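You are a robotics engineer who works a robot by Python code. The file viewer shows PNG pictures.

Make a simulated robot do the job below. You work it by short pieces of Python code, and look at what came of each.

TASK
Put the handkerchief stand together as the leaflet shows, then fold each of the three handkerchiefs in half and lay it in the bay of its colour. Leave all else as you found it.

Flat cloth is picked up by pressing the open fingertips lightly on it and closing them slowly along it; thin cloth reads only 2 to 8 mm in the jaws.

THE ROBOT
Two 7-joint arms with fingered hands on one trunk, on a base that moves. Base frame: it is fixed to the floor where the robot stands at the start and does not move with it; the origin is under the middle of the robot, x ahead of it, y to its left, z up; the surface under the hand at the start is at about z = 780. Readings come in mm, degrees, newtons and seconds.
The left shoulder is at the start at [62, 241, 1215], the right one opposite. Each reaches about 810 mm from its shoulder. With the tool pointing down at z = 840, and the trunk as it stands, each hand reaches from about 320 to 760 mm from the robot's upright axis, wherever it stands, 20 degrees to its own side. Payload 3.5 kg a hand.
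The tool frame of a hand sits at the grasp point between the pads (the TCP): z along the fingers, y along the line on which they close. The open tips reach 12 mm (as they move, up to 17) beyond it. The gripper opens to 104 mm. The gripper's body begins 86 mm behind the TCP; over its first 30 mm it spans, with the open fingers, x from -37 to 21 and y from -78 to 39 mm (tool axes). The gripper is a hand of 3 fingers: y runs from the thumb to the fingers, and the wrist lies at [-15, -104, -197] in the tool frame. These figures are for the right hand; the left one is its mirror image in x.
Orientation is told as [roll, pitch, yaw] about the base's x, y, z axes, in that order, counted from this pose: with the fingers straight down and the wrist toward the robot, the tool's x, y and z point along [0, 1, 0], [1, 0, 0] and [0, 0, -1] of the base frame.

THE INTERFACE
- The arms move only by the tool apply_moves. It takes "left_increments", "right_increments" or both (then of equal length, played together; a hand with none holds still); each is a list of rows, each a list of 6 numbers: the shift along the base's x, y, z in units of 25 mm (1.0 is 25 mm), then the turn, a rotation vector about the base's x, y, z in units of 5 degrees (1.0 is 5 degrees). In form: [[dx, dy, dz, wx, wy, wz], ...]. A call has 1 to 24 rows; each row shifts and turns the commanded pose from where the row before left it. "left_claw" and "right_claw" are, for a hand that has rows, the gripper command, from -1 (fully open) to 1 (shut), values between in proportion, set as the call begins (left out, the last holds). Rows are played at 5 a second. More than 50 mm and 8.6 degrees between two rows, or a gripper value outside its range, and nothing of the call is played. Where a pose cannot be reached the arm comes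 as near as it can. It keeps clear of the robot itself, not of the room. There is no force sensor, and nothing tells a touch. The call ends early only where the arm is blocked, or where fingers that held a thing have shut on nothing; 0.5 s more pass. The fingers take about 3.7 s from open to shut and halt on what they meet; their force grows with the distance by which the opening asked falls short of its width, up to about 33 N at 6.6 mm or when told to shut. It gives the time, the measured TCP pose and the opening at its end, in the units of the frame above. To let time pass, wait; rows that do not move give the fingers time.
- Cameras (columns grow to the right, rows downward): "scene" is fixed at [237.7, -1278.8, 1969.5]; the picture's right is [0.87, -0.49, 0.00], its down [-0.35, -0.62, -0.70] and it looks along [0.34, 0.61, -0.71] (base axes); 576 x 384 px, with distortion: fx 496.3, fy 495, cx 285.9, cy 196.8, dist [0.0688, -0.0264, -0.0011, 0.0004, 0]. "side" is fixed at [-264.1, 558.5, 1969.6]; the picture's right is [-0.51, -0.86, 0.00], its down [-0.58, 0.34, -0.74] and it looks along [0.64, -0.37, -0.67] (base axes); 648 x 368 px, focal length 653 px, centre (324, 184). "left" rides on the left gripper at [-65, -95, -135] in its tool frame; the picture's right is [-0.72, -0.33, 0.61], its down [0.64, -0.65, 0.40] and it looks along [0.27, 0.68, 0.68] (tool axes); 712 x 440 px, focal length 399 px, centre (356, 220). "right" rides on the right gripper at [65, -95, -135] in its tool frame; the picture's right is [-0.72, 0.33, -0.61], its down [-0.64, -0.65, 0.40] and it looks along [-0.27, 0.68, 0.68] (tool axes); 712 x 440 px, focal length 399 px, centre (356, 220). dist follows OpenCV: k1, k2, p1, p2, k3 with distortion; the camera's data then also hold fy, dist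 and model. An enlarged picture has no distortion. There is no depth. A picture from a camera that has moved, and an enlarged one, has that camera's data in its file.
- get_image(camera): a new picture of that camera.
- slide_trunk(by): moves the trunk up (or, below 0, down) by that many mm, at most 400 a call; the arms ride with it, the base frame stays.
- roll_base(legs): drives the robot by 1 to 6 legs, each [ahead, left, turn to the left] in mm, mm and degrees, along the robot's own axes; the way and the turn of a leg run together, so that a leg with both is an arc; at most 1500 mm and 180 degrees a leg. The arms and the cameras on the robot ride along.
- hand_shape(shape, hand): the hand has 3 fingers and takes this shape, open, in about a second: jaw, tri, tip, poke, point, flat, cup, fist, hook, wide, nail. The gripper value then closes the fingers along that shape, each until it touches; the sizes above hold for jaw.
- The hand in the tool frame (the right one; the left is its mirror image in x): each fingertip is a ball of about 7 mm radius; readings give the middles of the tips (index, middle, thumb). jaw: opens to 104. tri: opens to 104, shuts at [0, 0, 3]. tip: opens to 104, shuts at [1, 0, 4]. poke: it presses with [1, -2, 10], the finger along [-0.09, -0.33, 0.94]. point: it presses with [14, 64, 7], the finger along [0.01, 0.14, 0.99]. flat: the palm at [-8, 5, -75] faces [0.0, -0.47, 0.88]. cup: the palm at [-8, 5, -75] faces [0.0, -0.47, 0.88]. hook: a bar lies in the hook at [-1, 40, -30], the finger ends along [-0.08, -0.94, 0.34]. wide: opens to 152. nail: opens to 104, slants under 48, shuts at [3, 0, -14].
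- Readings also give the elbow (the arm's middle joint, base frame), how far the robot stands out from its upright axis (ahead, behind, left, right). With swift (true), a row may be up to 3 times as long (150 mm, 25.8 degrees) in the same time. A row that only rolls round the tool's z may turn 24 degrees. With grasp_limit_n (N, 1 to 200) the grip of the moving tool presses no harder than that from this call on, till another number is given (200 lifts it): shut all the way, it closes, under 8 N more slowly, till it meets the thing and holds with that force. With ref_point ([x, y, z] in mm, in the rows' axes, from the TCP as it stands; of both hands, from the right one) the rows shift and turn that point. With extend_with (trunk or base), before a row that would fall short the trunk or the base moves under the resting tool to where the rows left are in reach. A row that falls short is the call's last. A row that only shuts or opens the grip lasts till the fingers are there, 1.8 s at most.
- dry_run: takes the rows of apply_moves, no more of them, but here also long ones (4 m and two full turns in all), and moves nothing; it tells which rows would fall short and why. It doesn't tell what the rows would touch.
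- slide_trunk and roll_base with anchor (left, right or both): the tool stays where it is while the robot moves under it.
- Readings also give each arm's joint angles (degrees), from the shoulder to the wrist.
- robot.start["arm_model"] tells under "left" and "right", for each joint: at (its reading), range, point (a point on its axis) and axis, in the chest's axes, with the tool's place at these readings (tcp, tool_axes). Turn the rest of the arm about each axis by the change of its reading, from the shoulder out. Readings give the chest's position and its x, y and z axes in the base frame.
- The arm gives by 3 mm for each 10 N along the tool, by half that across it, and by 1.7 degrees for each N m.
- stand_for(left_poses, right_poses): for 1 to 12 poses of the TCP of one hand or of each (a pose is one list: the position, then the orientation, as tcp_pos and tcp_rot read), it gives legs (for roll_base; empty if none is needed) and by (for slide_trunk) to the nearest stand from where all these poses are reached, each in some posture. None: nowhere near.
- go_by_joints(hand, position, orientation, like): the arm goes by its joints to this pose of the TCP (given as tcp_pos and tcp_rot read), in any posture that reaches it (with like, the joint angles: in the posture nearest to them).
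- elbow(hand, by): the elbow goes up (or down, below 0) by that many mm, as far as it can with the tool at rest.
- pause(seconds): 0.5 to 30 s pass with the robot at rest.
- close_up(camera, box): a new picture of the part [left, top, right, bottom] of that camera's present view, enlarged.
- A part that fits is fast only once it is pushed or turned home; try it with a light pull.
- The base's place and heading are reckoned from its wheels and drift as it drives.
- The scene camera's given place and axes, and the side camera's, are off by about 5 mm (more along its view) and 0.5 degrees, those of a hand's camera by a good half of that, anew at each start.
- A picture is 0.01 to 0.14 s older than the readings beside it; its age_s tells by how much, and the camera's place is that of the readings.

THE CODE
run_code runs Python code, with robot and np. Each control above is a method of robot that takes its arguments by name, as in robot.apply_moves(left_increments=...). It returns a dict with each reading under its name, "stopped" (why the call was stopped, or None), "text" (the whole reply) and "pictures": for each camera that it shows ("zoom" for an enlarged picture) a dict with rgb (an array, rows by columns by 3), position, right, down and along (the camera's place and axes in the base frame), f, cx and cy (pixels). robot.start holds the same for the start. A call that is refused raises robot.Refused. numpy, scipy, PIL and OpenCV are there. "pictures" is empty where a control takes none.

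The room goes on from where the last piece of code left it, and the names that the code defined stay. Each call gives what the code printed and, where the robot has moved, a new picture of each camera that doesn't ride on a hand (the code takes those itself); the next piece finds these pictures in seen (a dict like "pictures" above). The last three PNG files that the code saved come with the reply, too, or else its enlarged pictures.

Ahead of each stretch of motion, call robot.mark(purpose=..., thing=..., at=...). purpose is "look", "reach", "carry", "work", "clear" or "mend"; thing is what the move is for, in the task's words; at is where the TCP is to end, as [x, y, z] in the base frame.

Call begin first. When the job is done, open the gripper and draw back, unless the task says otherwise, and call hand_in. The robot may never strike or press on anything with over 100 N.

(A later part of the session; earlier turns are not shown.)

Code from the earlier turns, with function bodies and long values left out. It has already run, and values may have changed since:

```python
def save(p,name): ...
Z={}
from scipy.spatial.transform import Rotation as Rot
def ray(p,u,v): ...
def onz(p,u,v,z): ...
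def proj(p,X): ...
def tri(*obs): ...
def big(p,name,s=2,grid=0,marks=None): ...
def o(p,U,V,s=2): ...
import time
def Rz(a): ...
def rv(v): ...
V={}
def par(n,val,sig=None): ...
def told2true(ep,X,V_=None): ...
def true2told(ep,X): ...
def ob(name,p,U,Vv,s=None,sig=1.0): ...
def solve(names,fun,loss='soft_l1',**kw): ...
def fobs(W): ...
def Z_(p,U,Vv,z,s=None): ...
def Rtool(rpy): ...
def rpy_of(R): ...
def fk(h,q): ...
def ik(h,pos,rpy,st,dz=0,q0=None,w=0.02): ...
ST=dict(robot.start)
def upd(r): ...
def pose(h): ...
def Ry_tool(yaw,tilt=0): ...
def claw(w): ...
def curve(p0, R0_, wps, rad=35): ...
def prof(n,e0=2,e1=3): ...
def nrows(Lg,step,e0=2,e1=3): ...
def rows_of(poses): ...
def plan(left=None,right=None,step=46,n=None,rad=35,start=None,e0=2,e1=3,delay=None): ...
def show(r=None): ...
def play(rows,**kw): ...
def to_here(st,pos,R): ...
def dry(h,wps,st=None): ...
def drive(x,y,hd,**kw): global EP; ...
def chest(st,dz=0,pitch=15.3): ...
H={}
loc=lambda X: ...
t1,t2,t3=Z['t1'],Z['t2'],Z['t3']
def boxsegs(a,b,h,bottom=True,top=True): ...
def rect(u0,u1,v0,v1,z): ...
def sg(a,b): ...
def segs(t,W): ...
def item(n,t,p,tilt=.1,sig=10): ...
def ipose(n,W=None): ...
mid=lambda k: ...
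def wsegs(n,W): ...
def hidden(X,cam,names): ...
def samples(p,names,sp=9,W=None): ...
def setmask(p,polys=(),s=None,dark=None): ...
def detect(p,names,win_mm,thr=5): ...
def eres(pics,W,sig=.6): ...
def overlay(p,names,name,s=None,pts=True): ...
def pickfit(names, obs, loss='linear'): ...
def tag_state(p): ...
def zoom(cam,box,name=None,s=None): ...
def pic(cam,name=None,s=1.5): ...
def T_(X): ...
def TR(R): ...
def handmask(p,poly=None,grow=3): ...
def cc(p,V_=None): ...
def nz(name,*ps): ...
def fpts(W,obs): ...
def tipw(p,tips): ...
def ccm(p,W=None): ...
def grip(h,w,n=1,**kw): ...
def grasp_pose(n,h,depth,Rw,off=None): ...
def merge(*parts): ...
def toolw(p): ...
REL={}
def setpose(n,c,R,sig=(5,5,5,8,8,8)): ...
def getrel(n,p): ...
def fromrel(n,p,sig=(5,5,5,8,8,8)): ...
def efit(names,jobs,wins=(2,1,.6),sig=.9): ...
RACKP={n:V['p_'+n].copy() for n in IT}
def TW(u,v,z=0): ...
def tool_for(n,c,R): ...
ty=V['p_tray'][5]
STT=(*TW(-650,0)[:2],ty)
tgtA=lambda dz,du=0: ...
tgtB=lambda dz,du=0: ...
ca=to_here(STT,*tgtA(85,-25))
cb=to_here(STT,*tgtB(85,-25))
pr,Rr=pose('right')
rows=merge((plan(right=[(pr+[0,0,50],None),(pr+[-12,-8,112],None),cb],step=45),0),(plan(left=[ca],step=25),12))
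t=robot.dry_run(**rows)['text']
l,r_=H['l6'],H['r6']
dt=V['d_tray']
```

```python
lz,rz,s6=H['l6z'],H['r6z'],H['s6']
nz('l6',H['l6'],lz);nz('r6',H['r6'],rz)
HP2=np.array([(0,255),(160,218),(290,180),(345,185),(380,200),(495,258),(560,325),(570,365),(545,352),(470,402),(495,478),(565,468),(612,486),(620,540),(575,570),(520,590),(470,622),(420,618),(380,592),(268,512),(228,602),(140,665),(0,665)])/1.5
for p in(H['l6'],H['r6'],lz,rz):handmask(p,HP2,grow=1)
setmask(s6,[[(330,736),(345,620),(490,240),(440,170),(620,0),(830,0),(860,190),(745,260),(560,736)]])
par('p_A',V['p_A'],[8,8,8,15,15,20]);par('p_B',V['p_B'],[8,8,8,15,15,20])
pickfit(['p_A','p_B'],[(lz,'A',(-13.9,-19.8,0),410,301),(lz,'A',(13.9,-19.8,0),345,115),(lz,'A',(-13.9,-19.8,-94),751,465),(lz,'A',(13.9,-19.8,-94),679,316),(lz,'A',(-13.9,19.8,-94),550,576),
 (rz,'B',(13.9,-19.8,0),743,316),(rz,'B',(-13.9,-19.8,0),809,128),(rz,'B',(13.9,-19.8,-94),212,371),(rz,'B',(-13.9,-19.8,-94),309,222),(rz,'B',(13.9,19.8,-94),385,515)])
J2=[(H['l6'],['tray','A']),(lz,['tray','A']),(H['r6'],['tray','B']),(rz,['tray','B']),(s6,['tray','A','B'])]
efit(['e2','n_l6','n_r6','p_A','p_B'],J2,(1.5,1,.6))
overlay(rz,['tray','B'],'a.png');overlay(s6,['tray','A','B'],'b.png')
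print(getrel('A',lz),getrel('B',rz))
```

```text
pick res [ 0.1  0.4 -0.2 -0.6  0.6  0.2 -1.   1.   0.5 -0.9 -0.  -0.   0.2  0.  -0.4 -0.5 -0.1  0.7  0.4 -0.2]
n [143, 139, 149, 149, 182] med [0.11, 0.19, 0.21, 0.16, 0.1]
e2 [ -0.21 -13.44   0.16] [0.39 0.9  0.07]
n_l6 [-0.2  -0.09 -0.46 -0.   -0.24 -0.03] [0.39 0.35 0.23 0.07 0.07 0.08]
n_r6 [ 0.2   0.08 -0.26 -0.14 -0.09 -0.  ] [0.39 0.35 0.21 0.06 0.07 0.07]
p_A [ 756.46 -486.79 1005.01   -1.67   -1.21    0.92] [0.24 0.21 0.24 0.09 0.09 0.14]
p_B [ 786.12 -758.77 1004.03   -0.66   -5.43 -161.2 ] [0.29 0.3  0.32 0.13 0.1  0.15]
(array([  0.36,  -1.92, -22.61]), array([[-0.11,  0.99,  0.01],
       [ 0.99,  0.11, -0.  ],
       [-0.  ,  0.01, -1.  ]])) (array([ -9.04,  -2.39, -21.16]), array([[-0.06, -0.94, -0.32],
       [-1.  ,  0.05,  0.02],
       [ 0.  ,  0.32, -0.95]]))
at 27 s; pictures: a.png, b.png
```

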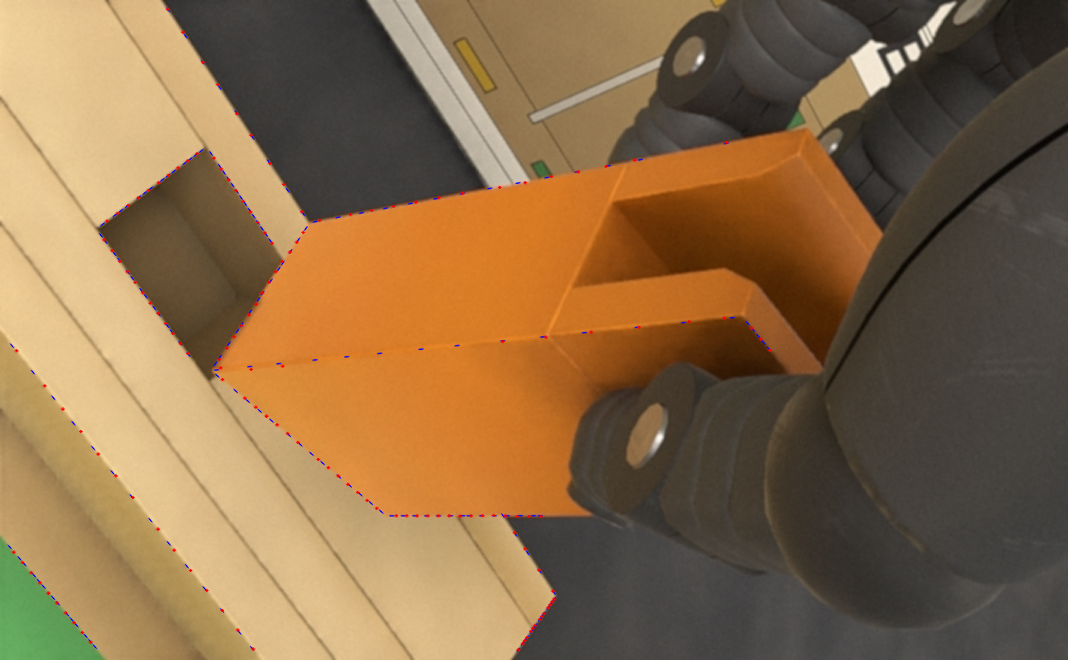

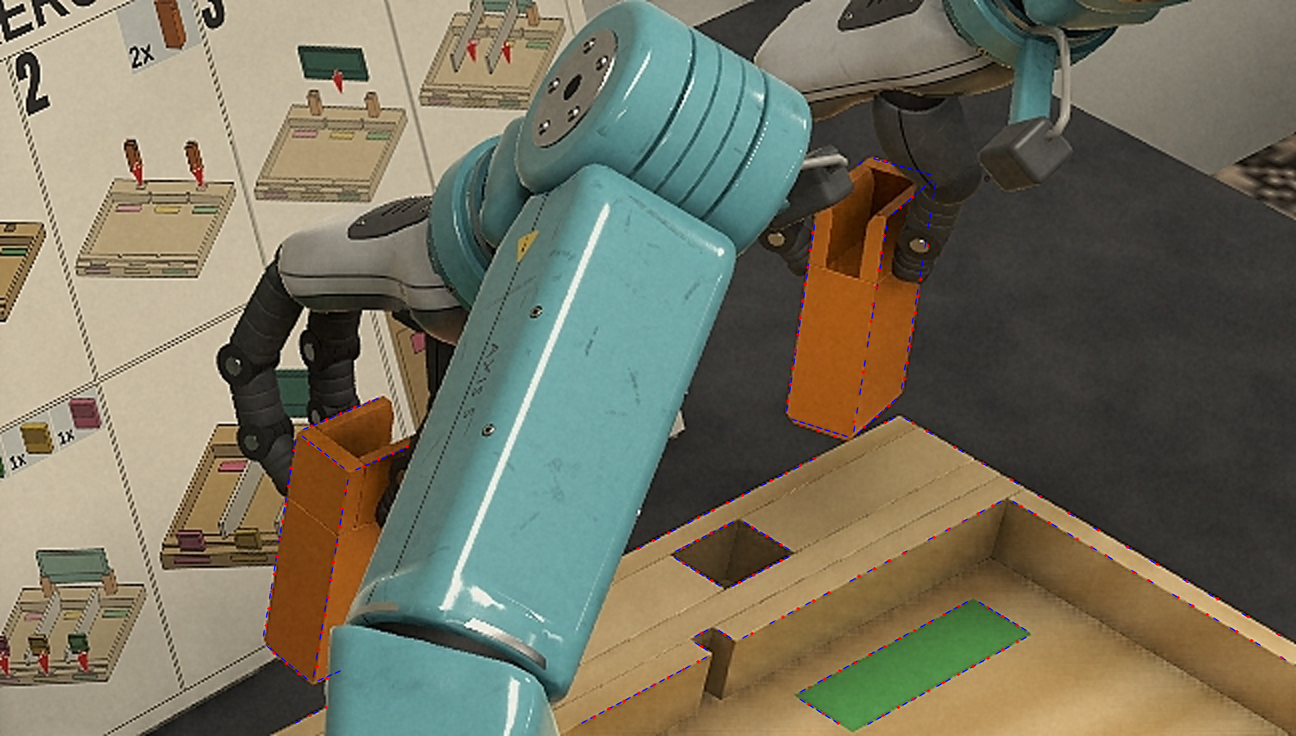

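```python
def aim(n,p,c,R):
    # told tool pose that takes the held part n (as fitted in picture p) to true pose c,R
    t,Rt=p['tool'];c0,R0_=ipose(n);ct=true2told(p['ep'],c0);Re=Rz(-V['e%d'%p['ep']][2])
    dR=(Re@R)@(Re@R0_).T
    return true2told(p['ep'],c)+dR@(t-ct),dR@Rt
def tray_rel(n):
    c,R=ipose(n);ct,Rt=ipose('tray');Rr=Rt.T@R
    return Rt.T@(c-ct),Rr
def postT(s,dz): return TW(0,s*V['d_tray'][2],100+dz),Rz(V['p_tray'][5]+(0 if s>0 else 180))
a=aim('A',lz,*postT(1,8));b_=aim('B',rz,*postT(-1,8))
rows=plan(left=[(a[0]+[0,0,25],a[1]),a],right=[(b_[0]+[0,0,25],b_[1]),b_],step=22,rad=20)
print(robot.dry_run(**rows)['text'])
play(rows,grasp_limit_n=18);show();print(ST['left_fingertips'],ST['right_fingertips'])
def look(tagn,hs,boxes={'left':[280,200,560,400],'right':[150,200,430,400]},poly=None):
    out={}
    for h in hs:
        f=pic(h);z=zoom(h,boxes[h]);nz(h[0]+tagn,f,z)
        for p in(f,z):handmask(p,HP2 if poly is None else poly,grow=1)
        out[h]=(f,z)
    return out
K=look('7',['left','right']);fromrel('A',K['left'][1]);fromrel('B',K['right'][1])
overlay(K['left'][1],['tray','A'],'a.png');overlay(K['right'][1],['tray','B'],'b.png')
```

```text
every row is in reach
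left fingertips at the last pose, as now bent (base frame): [[801.0, -477.0, 903.0], [800.0, -454.0, 904.0], [765.0, -475.0, 904.0]]
right fingertips at the last pose, as now bent (base frame): [[825.0, -729.0, 899.0], [830.0, -754.0, 906.0], [791.0, -746.0, 904.0]]
left [784.6, -469.8, 907.2] [0.5, 0.2, 12.0] w 20.3 q [88.1, 25.0, -56.8, 91.7, 40.3, -96.6, 55.1] elb [503.0, -292.0, 994.0]
right [812.4, -744.2, 906.3] [-18.7, -0.9, 2.7] w 20.3 q [116.1, 20.4, -99.0, 86.3, 58.7, -86.9, 64.4] elb [583.0, -953.0, 1113.0]
t 29.5 base [149.1, -674.0, 5.8] chest [244.9, -665.8, 1067.9] stopped None
[[-5.5, 16.4, 4.1], [11.5, 18.0, 3.6], [0.6, -19.8, 3.2]] [[5.9, 18.5, 4.4], [-11.0, 15.2, 3.3], [1.7, -21.0, 2.9]]
at 30 s; pictures: scene, side, a.png, b.png
```

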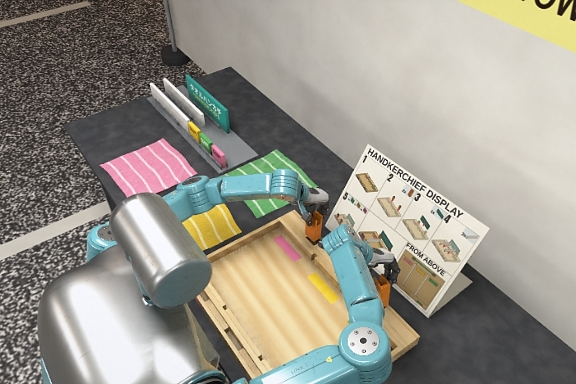

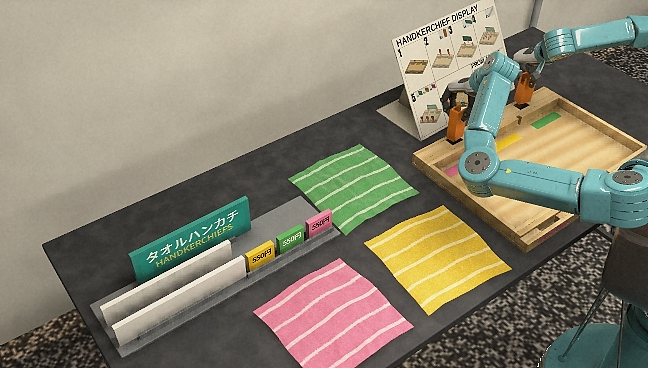

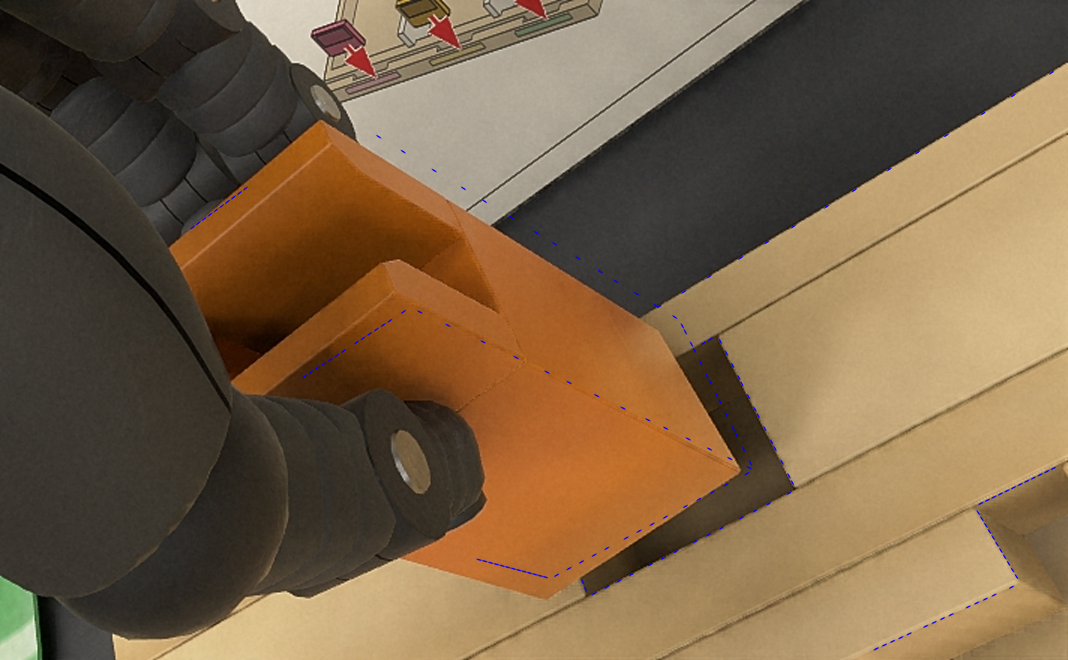

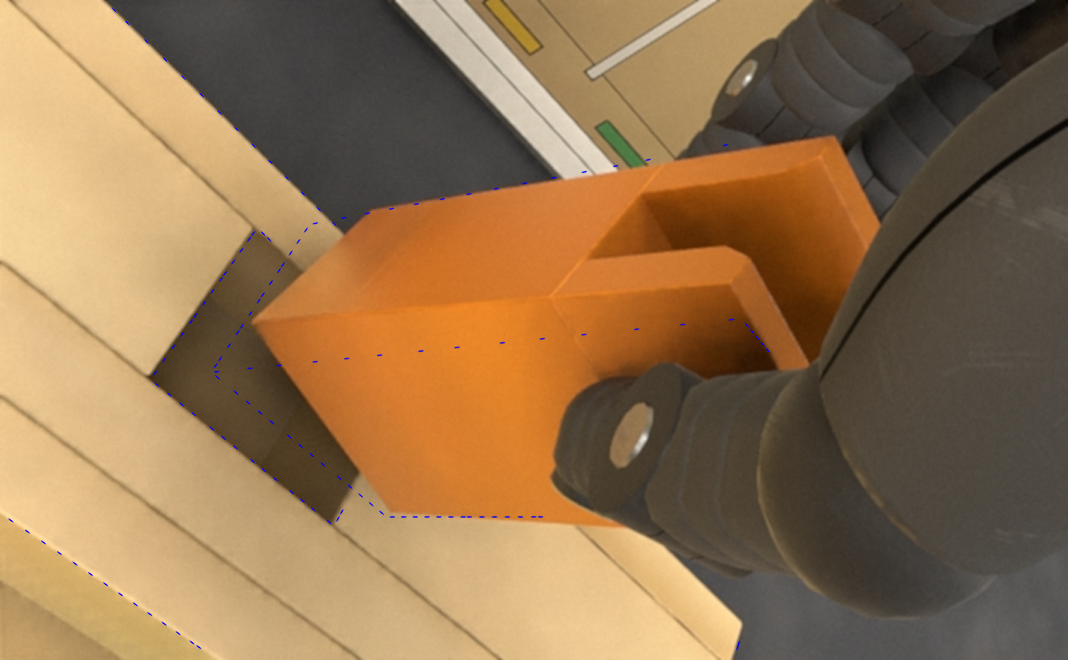

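```python
time.sleep(1.5)
K2=look('7b',['left','right'])
for h in K: print(h,np.abs(K[h][1]['rgb'].astype(float)-K2[h][1]['rgb']).mean())
lz,rz=K['left'][1],K['right'][1]
par('p_A',V['p_A'],[8,8,8,15,15,20]);par('p_B',V['p_B'],[8,8,8,15,15,20])
pickfit(['p_A','p_B'],[(lz,'A',(-13.9,-19.8,0),394,292),(lz,'A',(13.9,-19.8,0),321,120),(lz,'A',(-13.9,-19.8,-94),740,471),(lz,'A',(13.9,-19.8,-94),657,329),(lz,'A',(-13.9,19.8,-94),546,599),
 (rz,'B',(13.9,-19.8,0),732,284),(rz,'B',(-13.9,-19.8,0),835,136),(rz,'B',(13.9,-19.8,-94),252,321),(rz,'B',(-13.9,-19.8,-94),368,211),(rz,'B',(13.9,19.8,-94),390,511)])
s7=zoom('side',[435,50,565,150]);c7=zoom('scene',[290,195,400,320])
lz,rz=K2['left'][1],K2['right'][1]
overlay(rz,['tray','B'],'a.png');overlay(s7,['tray','A','B'],'b.png');overlay(c7,['tray','A','B'],'c.png')
```

```text
left 8.97487551072523
right 3.601947139938713
pick res [ 0.4  0.2 -0.6 -0.4  0.  -0.1  0.   1.   0.1 -0.6  0.3 -0.4 -0.3  0.3 -1.2  1.2  1.5 -0.6 -0.2 -0.6]
at 30 s; pictures: a.png, b.png, c.png
```

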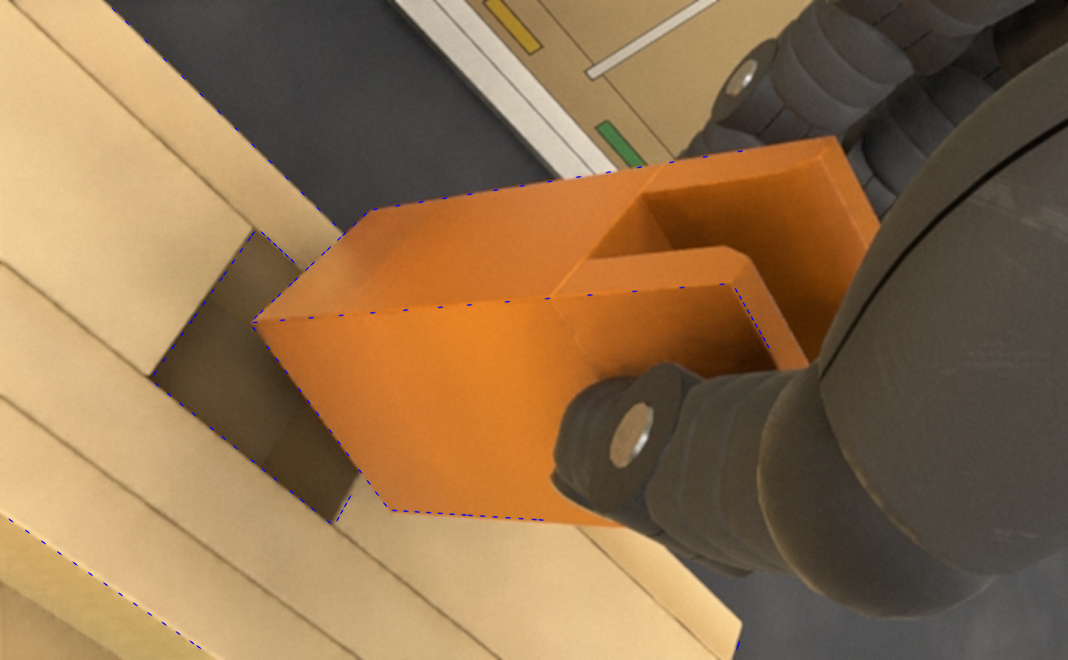

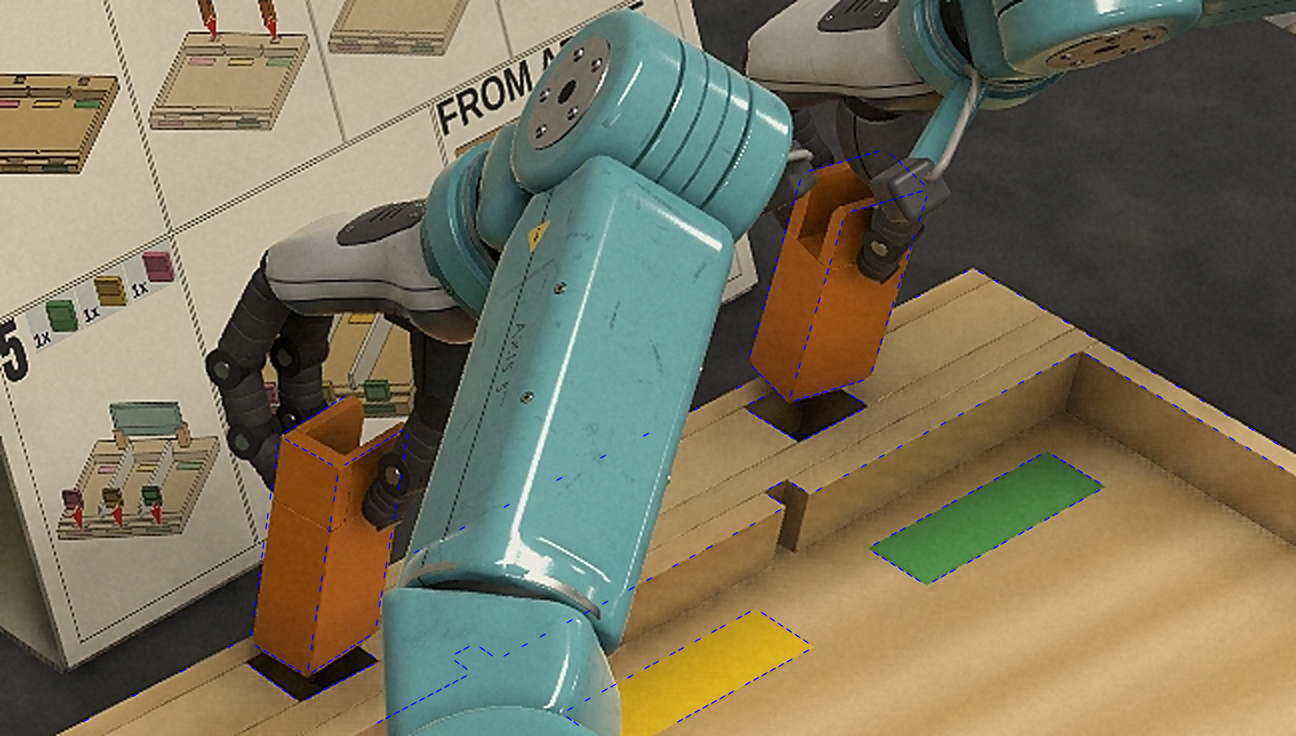

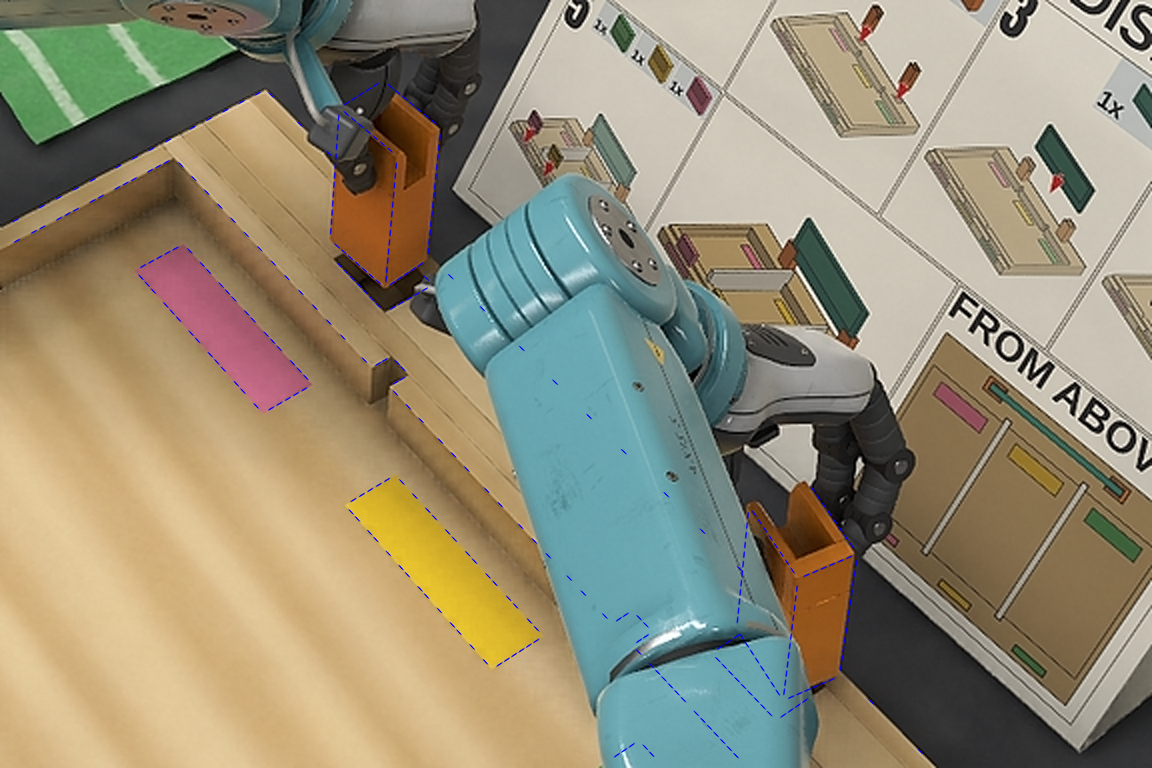

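```python
setmask(s7,[[(380,736),(385,580),(400,480),(360,500),(420,330),(430,170),(600,0),(760,0),(960,140),(925,250),(880,290),(850,260),(880,190),(860,160),(815,170),(740,260),(625,660),(625,736)]])
setmask(c7,[[(405,280),(560,165),(760,320),(750,490),(820,690),(820,768),(595,768),(480,380)],[(290,60),(380,40),(400,100),(380,195),(340,195)]])
lz,rz=K['left'][1],K['right'][1]
efit(['n_l7','n_r7','p_A','p_B'],[(K['left'][0],['tray','A']),(lz,['tray','A']),(K['right'][0],['tray','B']),(rz,['tray','B']),(s7,['tray','A','B']),(c7,['tray','A','B'])],(1.2,.8,.6))
def rep(n,h_,yaw0=0):
    c,R=tray_rel(n);w=np.degrees(Rot.from_matrix(R@Rz(-yaw0)).as_rotvec());print(n,'top',c,'bottom',c+R@[0,0,-h_],'rot',w)
rep('A',100);rep('B',100,180);getrel('A',lz);getrel('B',rz)
a=aim('A',lz,*postT(1,2));b_=aim('B',rz,*postT(-1,2))
rows=plan(left=[a],right=[b_],step=20,e0=1,e1=2)
print(len(rows['left_increments']));play(rows);show();print(ST['left_fingertips'],ST['right_fingertips'])
K=look('8',['left','right']);lz,rz=K['left'][1],K['right'][1];fromrel('A',lz);fromrel('B',rz)
efit(['n_l8','n_r8','p_A','p_B'],[(K['left'][0],['tray','A']),(lz,['tray','A']),(K['right'][0],['tray','B']),(rz,['tray','B'])],(2,1.2,.6))
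rep('A',100);rep('B',100,180)
overlay(lz,['tray','A'],'a.png');overlay(rz,['tray','B'],'b.png')
```

```text
n [124, 137, 138, 135, 202, 167] med [0.1, 0.22, 0.16, 0.29, 0.09, 0.08]
n_l7 [-0.18  0.13 -0.42 -0.06 -0.15 -0.06] [0.17 0.12 0.17 0.07 0.1  0.05]
n_r7 [ 0.05 -0.47 -0.01 -0.02 -0.07  0.08] [0.12 0.11 0.16 0.05 0.08 0.05]
p_A [ 782.27 -479.19  929.07    0.37    1.07   11.38] [0.18 0.14 0.21 0.09 0.11 0.13]
p_B [ 808.23 -758.84  929.21    0.88    4.38 -186.96] [0.19 0.17 0.23 0.09 0.1  0.14]
A top [  0.72 141.21 107.95] bottom [ -1.19 141.68   7.97] rot [0.32 1.09 5.62]
B top [  -1.53 -139.63  108.08] bottom [   5.58 -142.81    8.38] rot [ -1.36  -4.26 -12.72]
6
left [784.5, -472.0, 900.9] [-0.1, -0.7, 6.4] w 20.3 q [86.4, 26.8, -56.2, 93.4, 41.6, -92.4, 50.8] elb [496.9, -284.0, 987.0]
right [811.3, -742.5, 900.5] [-16.9, 3.1, 15.3] w 20.6 q [115.7, 24.4, -98.1, 87.7, 62.9, -78.4, 51.5] elb [579.0, -973.0, 1111.0]
t 31.1 base [149.1, -674.0, 5.8] chest [244.9, -665.9, 1068.1] stopped None
[[-5.5, 16.4, 4.1], [11.5, 18.0, 3.6], [0.6, -19.8, 3.2]] [[5.9, 18.5, 4.4], [-10.8, 16.1, 4.2], [0.0, -20.0, 3.5]]
n [130, 136, 126, 128] med [0.11, 0.16, 0.2, 0.18]
n_l8 [ 0.04  0.03 -0.14 -0.05 -0.09 -0.11] [0.16 0.11 0.18 0.07 0.11 0.05]
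n_r8 [ 0.09 -0.35  0.07 -0.03 -0.09  0.06] [0.13 0.13 0.18 0.08 0.09 0.05]
p_A [ 781.68 -481.36  923.72   -0.22    0.08    5.66] [0.31 0.21 0.43 0.09 0.14 0.14]
p_B [ 810.41 -758.51  923.95   -0.42   -1.03 -171.12] [0.33 0.23 0.37 0.12 0.14 0.16]
A top [ -0.08 139.11 102.6 ] bottom [ -0.22 138.73   2.6 ] rot [-0.22  0.08 -0.1 ]
B top [   0.67 -139.53  102.82] bottom [  -1.17 -138.88    2.84] rot [0.4  1.04 3.12]
at 31 s; pictures: scene, side, a.png, b.png
```

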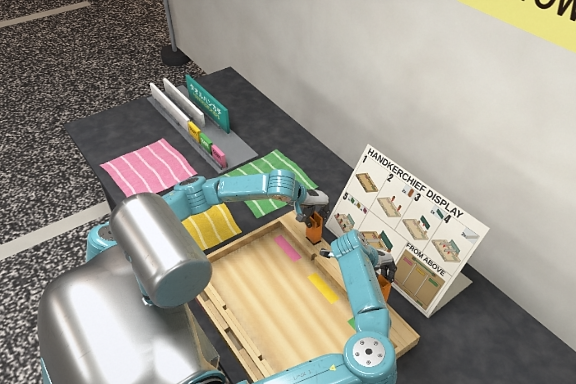

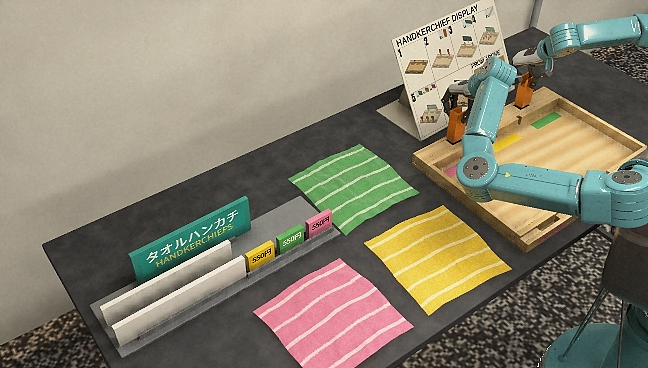

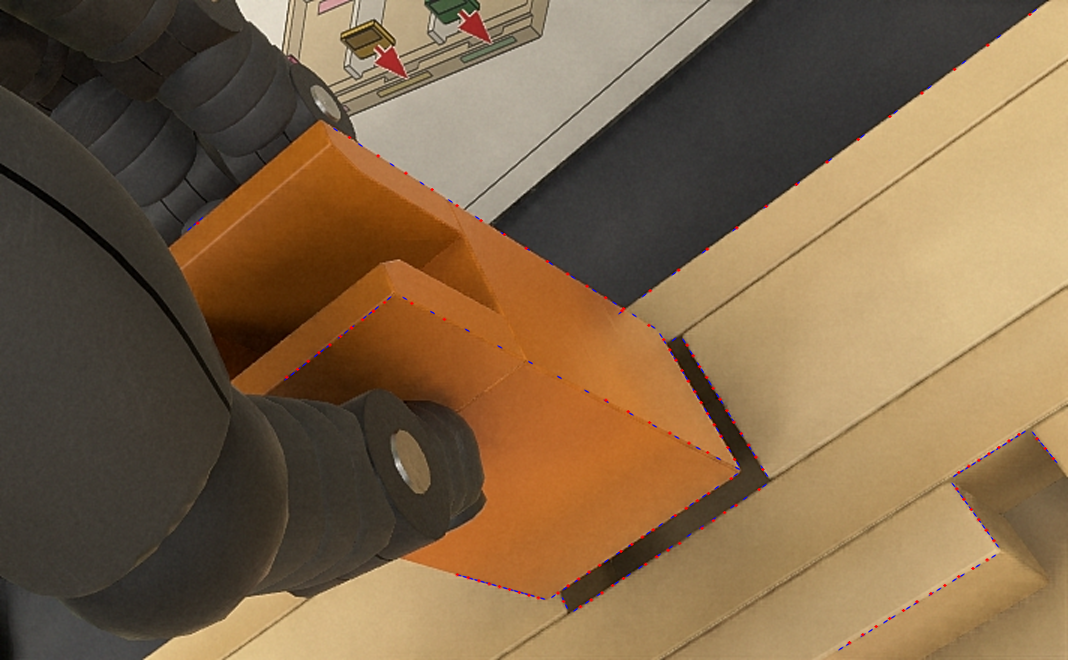

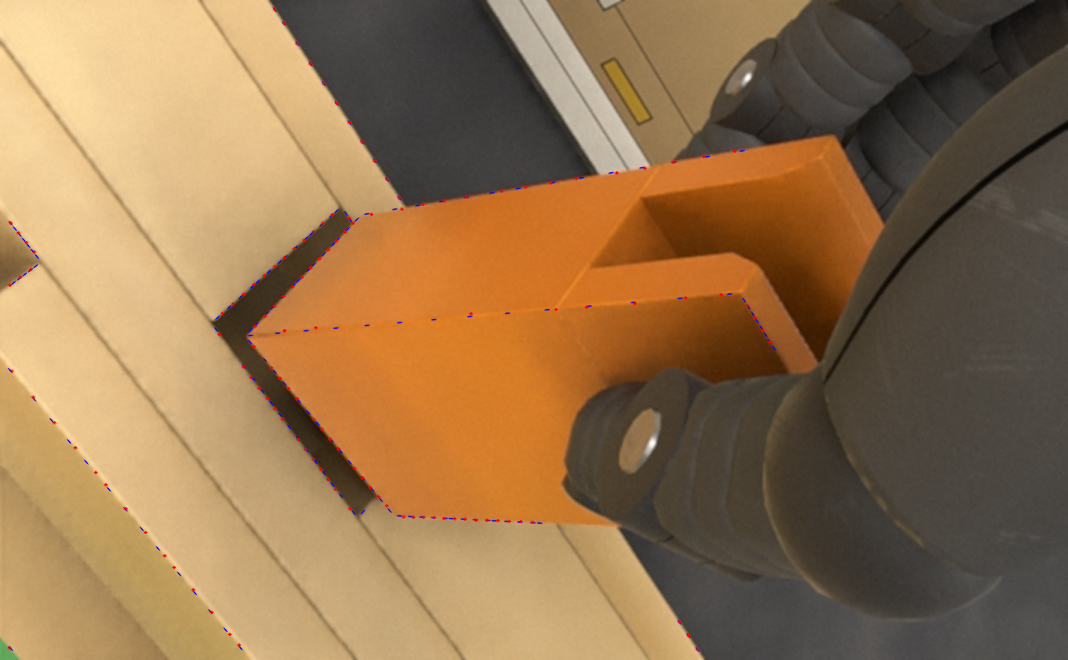

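```python
getrel('A',lz);getrel('B',rz)
def linrows(h,ps):
    return rows_of([pose(h)]+ps)
dzs=[1.5,-2,-6,-12,-19,-25,-30,-33]
pa=[aim('A',lz,*postT(1,d)) for d in dzs];pb=[aim('B',rz,*postT(-1,d)) for d in dzs]
robot.mark(purpose='work',thing='posts',at=pa[-1][0].tolist())
play({'left_increments':linrows('left',pa),'right_increments':linrows('right',pb)});show()
print(pose('left')[0]-pa[-1][0],pose('right')[0]-pb[-1][0]);print(ST['left_fingertips'],ST['right_fingertips'])
K=look('9',['left','right']);lz,rz=K['left'][1],K['right'][1];fromrel('A',lz);fromrel('B',rz)
s9=zoom('side',[435,50,565,150])
overlay(lz,['tray','A'],'a.png');overlay(rz,['tray','B'],'b.png');overlay(s9,['tray','A','B'],'c.png')
```

```text
left [784.8, -473.2, 872.6] [0.1, -1.5, 6.4] w 21.0 q [83.0, 27.1, -57.5, 93.9, 38.5, -89.3, 51.6] elb [491.0, -283.0, 971.0]
right [810.8, -740.3, 871.1] [-17.6, 1.9, 12.3] w 21.0 q [112.4, 23.1, -99.6, 87.7, 58.1, -78.6, 57.2] elb [583.0, -966.0, 1094.0]
t 33.1 base [149.1, -674.0, 5.8] chest [243.2, -666.0, 1068.3] stopped None
[ 0.15 -0.93  7.3 ] [-0.43  1.67  6.42]
[[-5.5, 16.4, 4.1], [11.5, 18.0, 3.6], [0.6, -19.8, 3.2]] [[6.0, 17.4, 4.1], [-11.3, 16.5, 2.8], [-1.2, -19.8, 2.8]]
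at 33 s; pictures: scene, side, a.png, b.png, c.png
```

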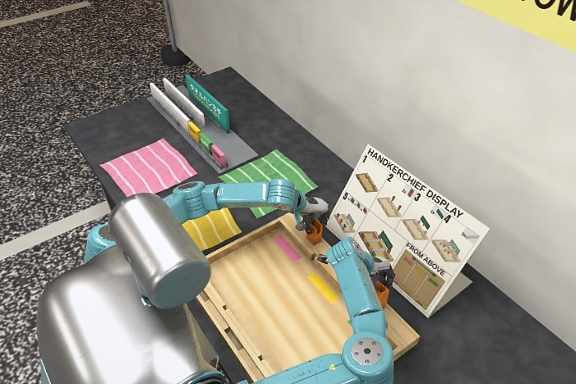

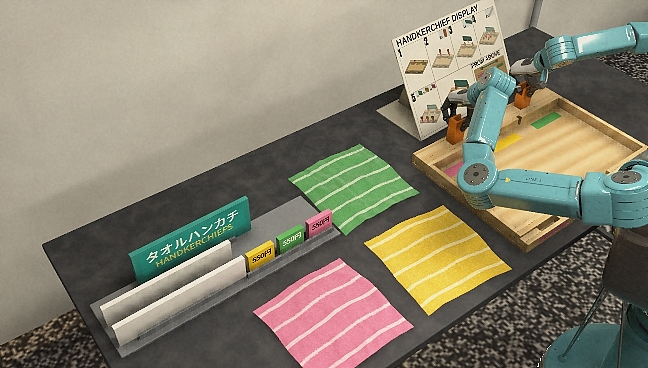

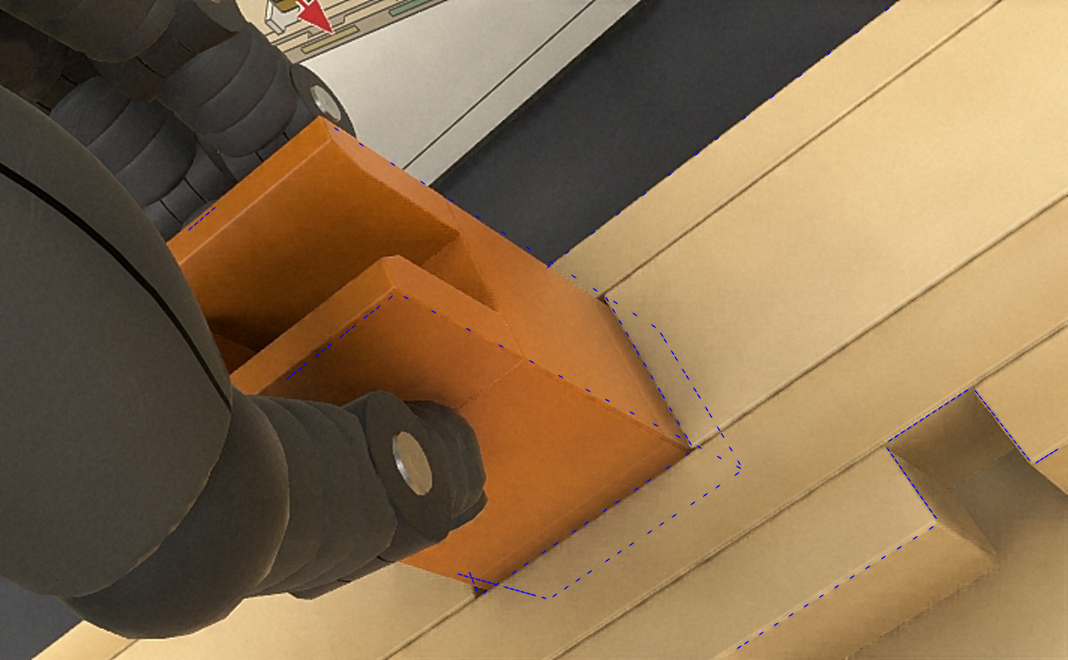

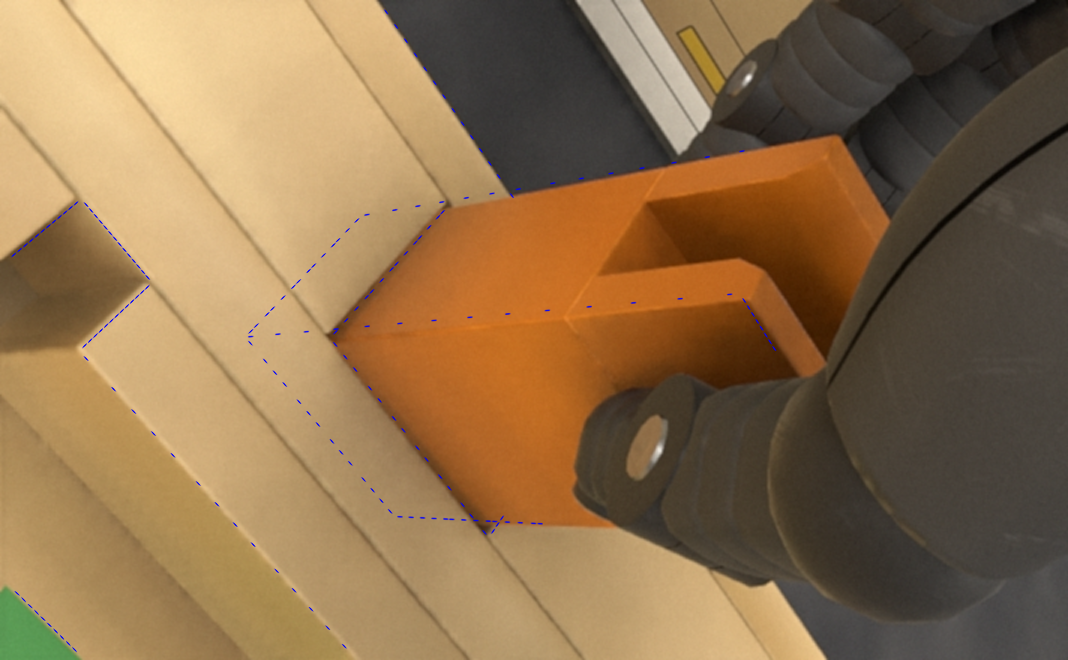

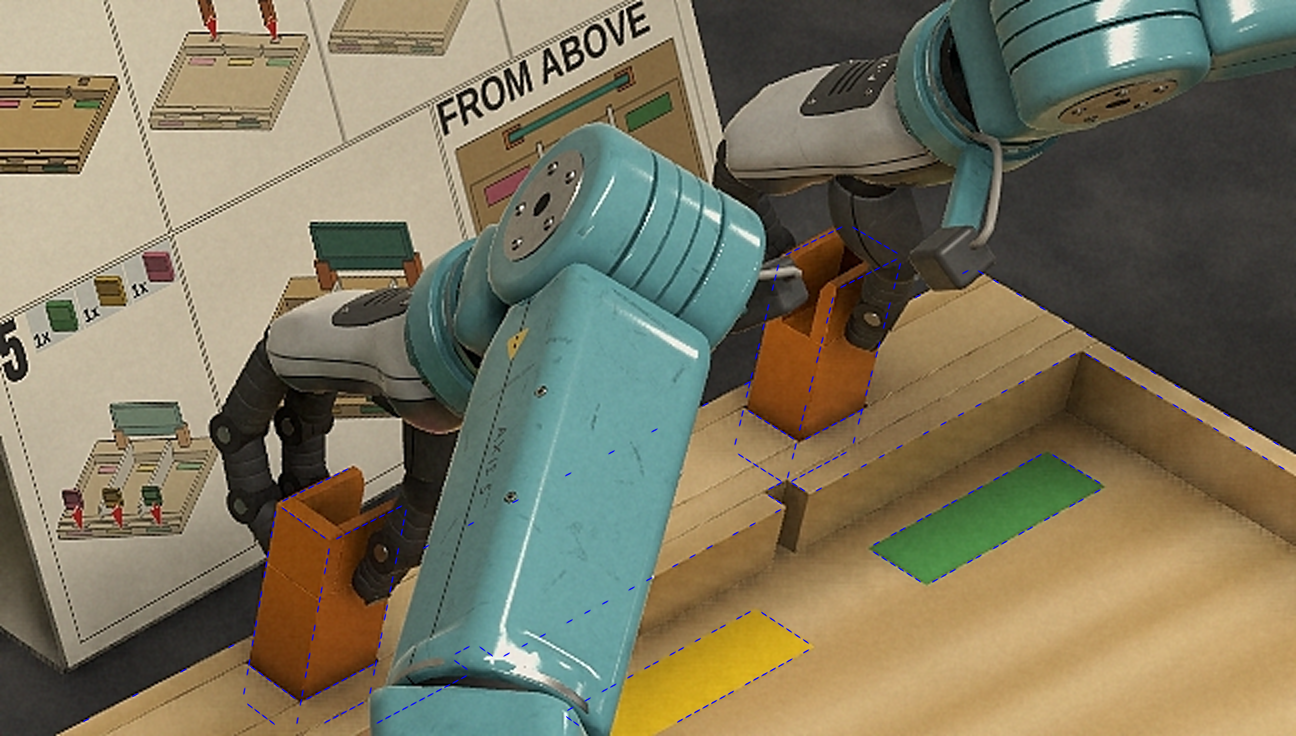

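```python
dt=V['d_tray']
def depth_at(p,u,v,U,Vv):
    s=1.5 if p['cam'] in('left','right') else 2
    zs=np.arange(-45,5,.1);uv=proj(cc(p),[TW(u,v,z) for z in zs]);d=np.linalg.norm(uv-(U/s,Vv/s),axis=1);return round(zs[d.argmin()],1),round(d.min(),1)
print('holeL',depth_at(t1,dt[0]/2,dt[2]+dt[1]/2,524,327),'holeR',depth_at(t2,dt[0]/2,-dt[2]+dt[1]/2,493,262),depth_at(Z['s_tr'],dt[0]/2,-dt[2]-dt[1]/2,489,403))
print('floor',depth_at(t1,dt[5],dt[8]+dt[9]/2,513,534),depth_at(t2,dt[5],-dt[8]+dt[9]/2,263,265),depth_at(Z['s_tr'],dt[5],-dt[6],921,371))
print('tagslot',depth_at(t3,dt[12]-dt[13]/2,dt[14]/2,524,466),depth_at(t3,dt[12]-dt[13]/2,dt[15]+dt[14]/2,335,193))
print('bottom',depth_at(Z['s_tr2'],dt[3],dt[4],368,340),depth_at(t2,dt[3],-dt[4],902,657))
print('plate',V['Pplate BR'],RACKP['A'])
par('d_post',V['d_post'],[.01,.01,.01,.01])
setmask(s9,[[(365,736),(400,660),(350,590),(410,420),(420,290),(570,110),(760,140),(1000,240),(920,290),(880,350),(845,340),(860,280),(830,235),(770,340),(715,350),(610,736)]])
s9n=s9
for p in(lz,rz,K['left'][0],K['right'][0]):handmask(p,HP2,grow=1)
hs=V['d_post'][2];V['d_post'][2]=70
efit(['n_l9','n_r9','p_A','p_B'],[(K['left'][0],['tray','A']),(lz,['tray','A']),(K['right'][0],['tray','B']),(rz,['tray','B']),(s9,['tray','A','B'])],(1.2,.8,.6))
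V['d_post'][2]=hs
rep('A',100);rep('B',100,180)
big(H['l6z'],'a.png',1.5)
p=H['r6z'];print(depth_at(p,dt[0]/2,-dt[2]-dt[1]/2,236,298))
```

```text
holeL (np.float64(-30.2), np.float64(1.2)) holeR (np.float64(-29.8), np.float64(0.4)) (np.float64(-28.8), np.float64(2.1))
floor (np.float64(-28.0), np.float64(0.5)) (np.float64(-28.3), np.float64(0.5)) (np.float64(-29.5), np.float64(1.7))
tagslot (np.float64(-24.5), np.float64(5.8)) (np.float64(-25.6), np.float64(5.2))
bottom (np.float64(-39.4), np.float64(0.5)) (np.float64(-38.5), np.float64(0.6))
plate [833.32 -17.98 788.68] [789.63 103.13 886.97   0.03  -0.02   2.53]
n [114, 146, 115, 135, 177] med [0.19, 0.41, 0.2, 0.4, 0.1]
n_l9 [ 0.03 -0.27  0.11  0.07 -0.03 -0.06] [0.1  0.11 0.16 0.09 0.08 0.05]
n_r9 [ 0.03 -0.39  0.21 -0.11 -0.16  0.05] [0.09 0.1  0.14 0.1  0.09 0.05]
p_A [ 782.35 -482.96  895.53    0.74    0.52    5.98] [0.19 0.13 0.23 0.12 0.13 0.14]
p_B [ 812.99 -758.19  891.26   -1.29   -2.96 -171.02] [0.4  0.25 0.43 0.17 0.2  0.19]
A top [  0.42 137.45  74.41] bottom [ -0.49 138.74 -25.58] rot [0.74 0.52 0.21]
B top [   3.27 -139.46   70.13] bottom [  -2.01 -137.51  -29.71] rot [1.2  2.99 3.22]
(np.float64(-30.2), np.float64(0.7))
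at 33 s; pictures: a.png
```

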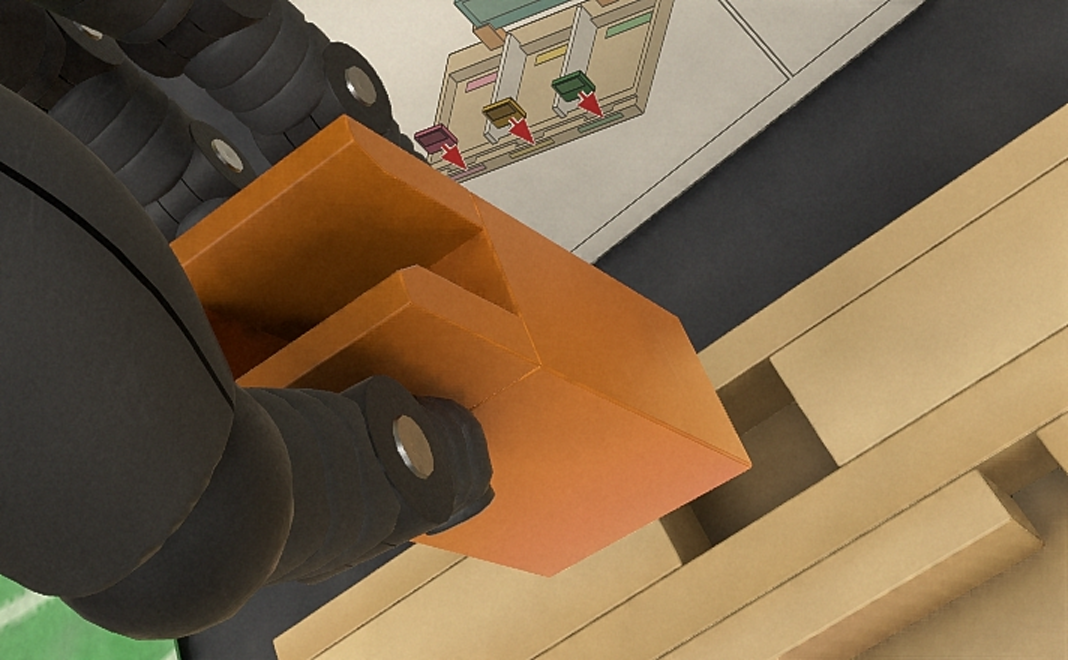

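```python
def dzrows(ds): return [[0,0,d/25.,0,0,0] for d in ds]
z0=[ST['left_tcp_pos'][2],ST['right_tcp_pos'][2]]
rw=dzrows([0,-2.5,-2.5,-2.5])
play({'left_increments':rw,'right_increments':rw},grasp_limit_n=28);show();print(ST['left_fingertips'],ST['right_fingertips'])
print('moved',ST['left_tcp_pos'][2]-z0[0],ST['right_tcp_pos'][2]-z0[1])
s10=zoom('side',[435,50,565,150]);c10=zoom('scene',[290,195,400,320])
setpose('A',*postT(1,-30));setpose('B',*postT(-1,-30))
overlay(s10,['tray','A','B'],'a.png');overlay(c10,['tray','A','B'],'b.png')
```

```text
left [784.0, -474.4, 867.0] [0.0, -1.6, 6.2] w 20.6 q [83.0, 27.6, -58.7, 94.1, 38.7, -88.2, 52.4] elb [490.0, -281.0, 971.0]
right [811.2, -740.8, 864.6] [-17.6, 1.9, 12.3] w 20.3 q [112.7, 22.9, -101.2, 87.6, 58.3, -77.3, 58.0] elb [583.0, -966.0, 1094.0]
t 34.2 base [149.1, -674.0, 5.8] chest [243.0, -666.1, 1068.3] stopped None
[[-0.5, 15.5, 4.4], [12.5, 16.9, 2.3], [0.5, -19.8, 2.8]] [[5.1, 16.7, 3.3], [-11.3, 15.4, 4.1], [-1.2, -19.8, 2.8]]
moved -5.600000000000023 -6.5
at 34 s; pictures: scene, side, a.png, b.png
```

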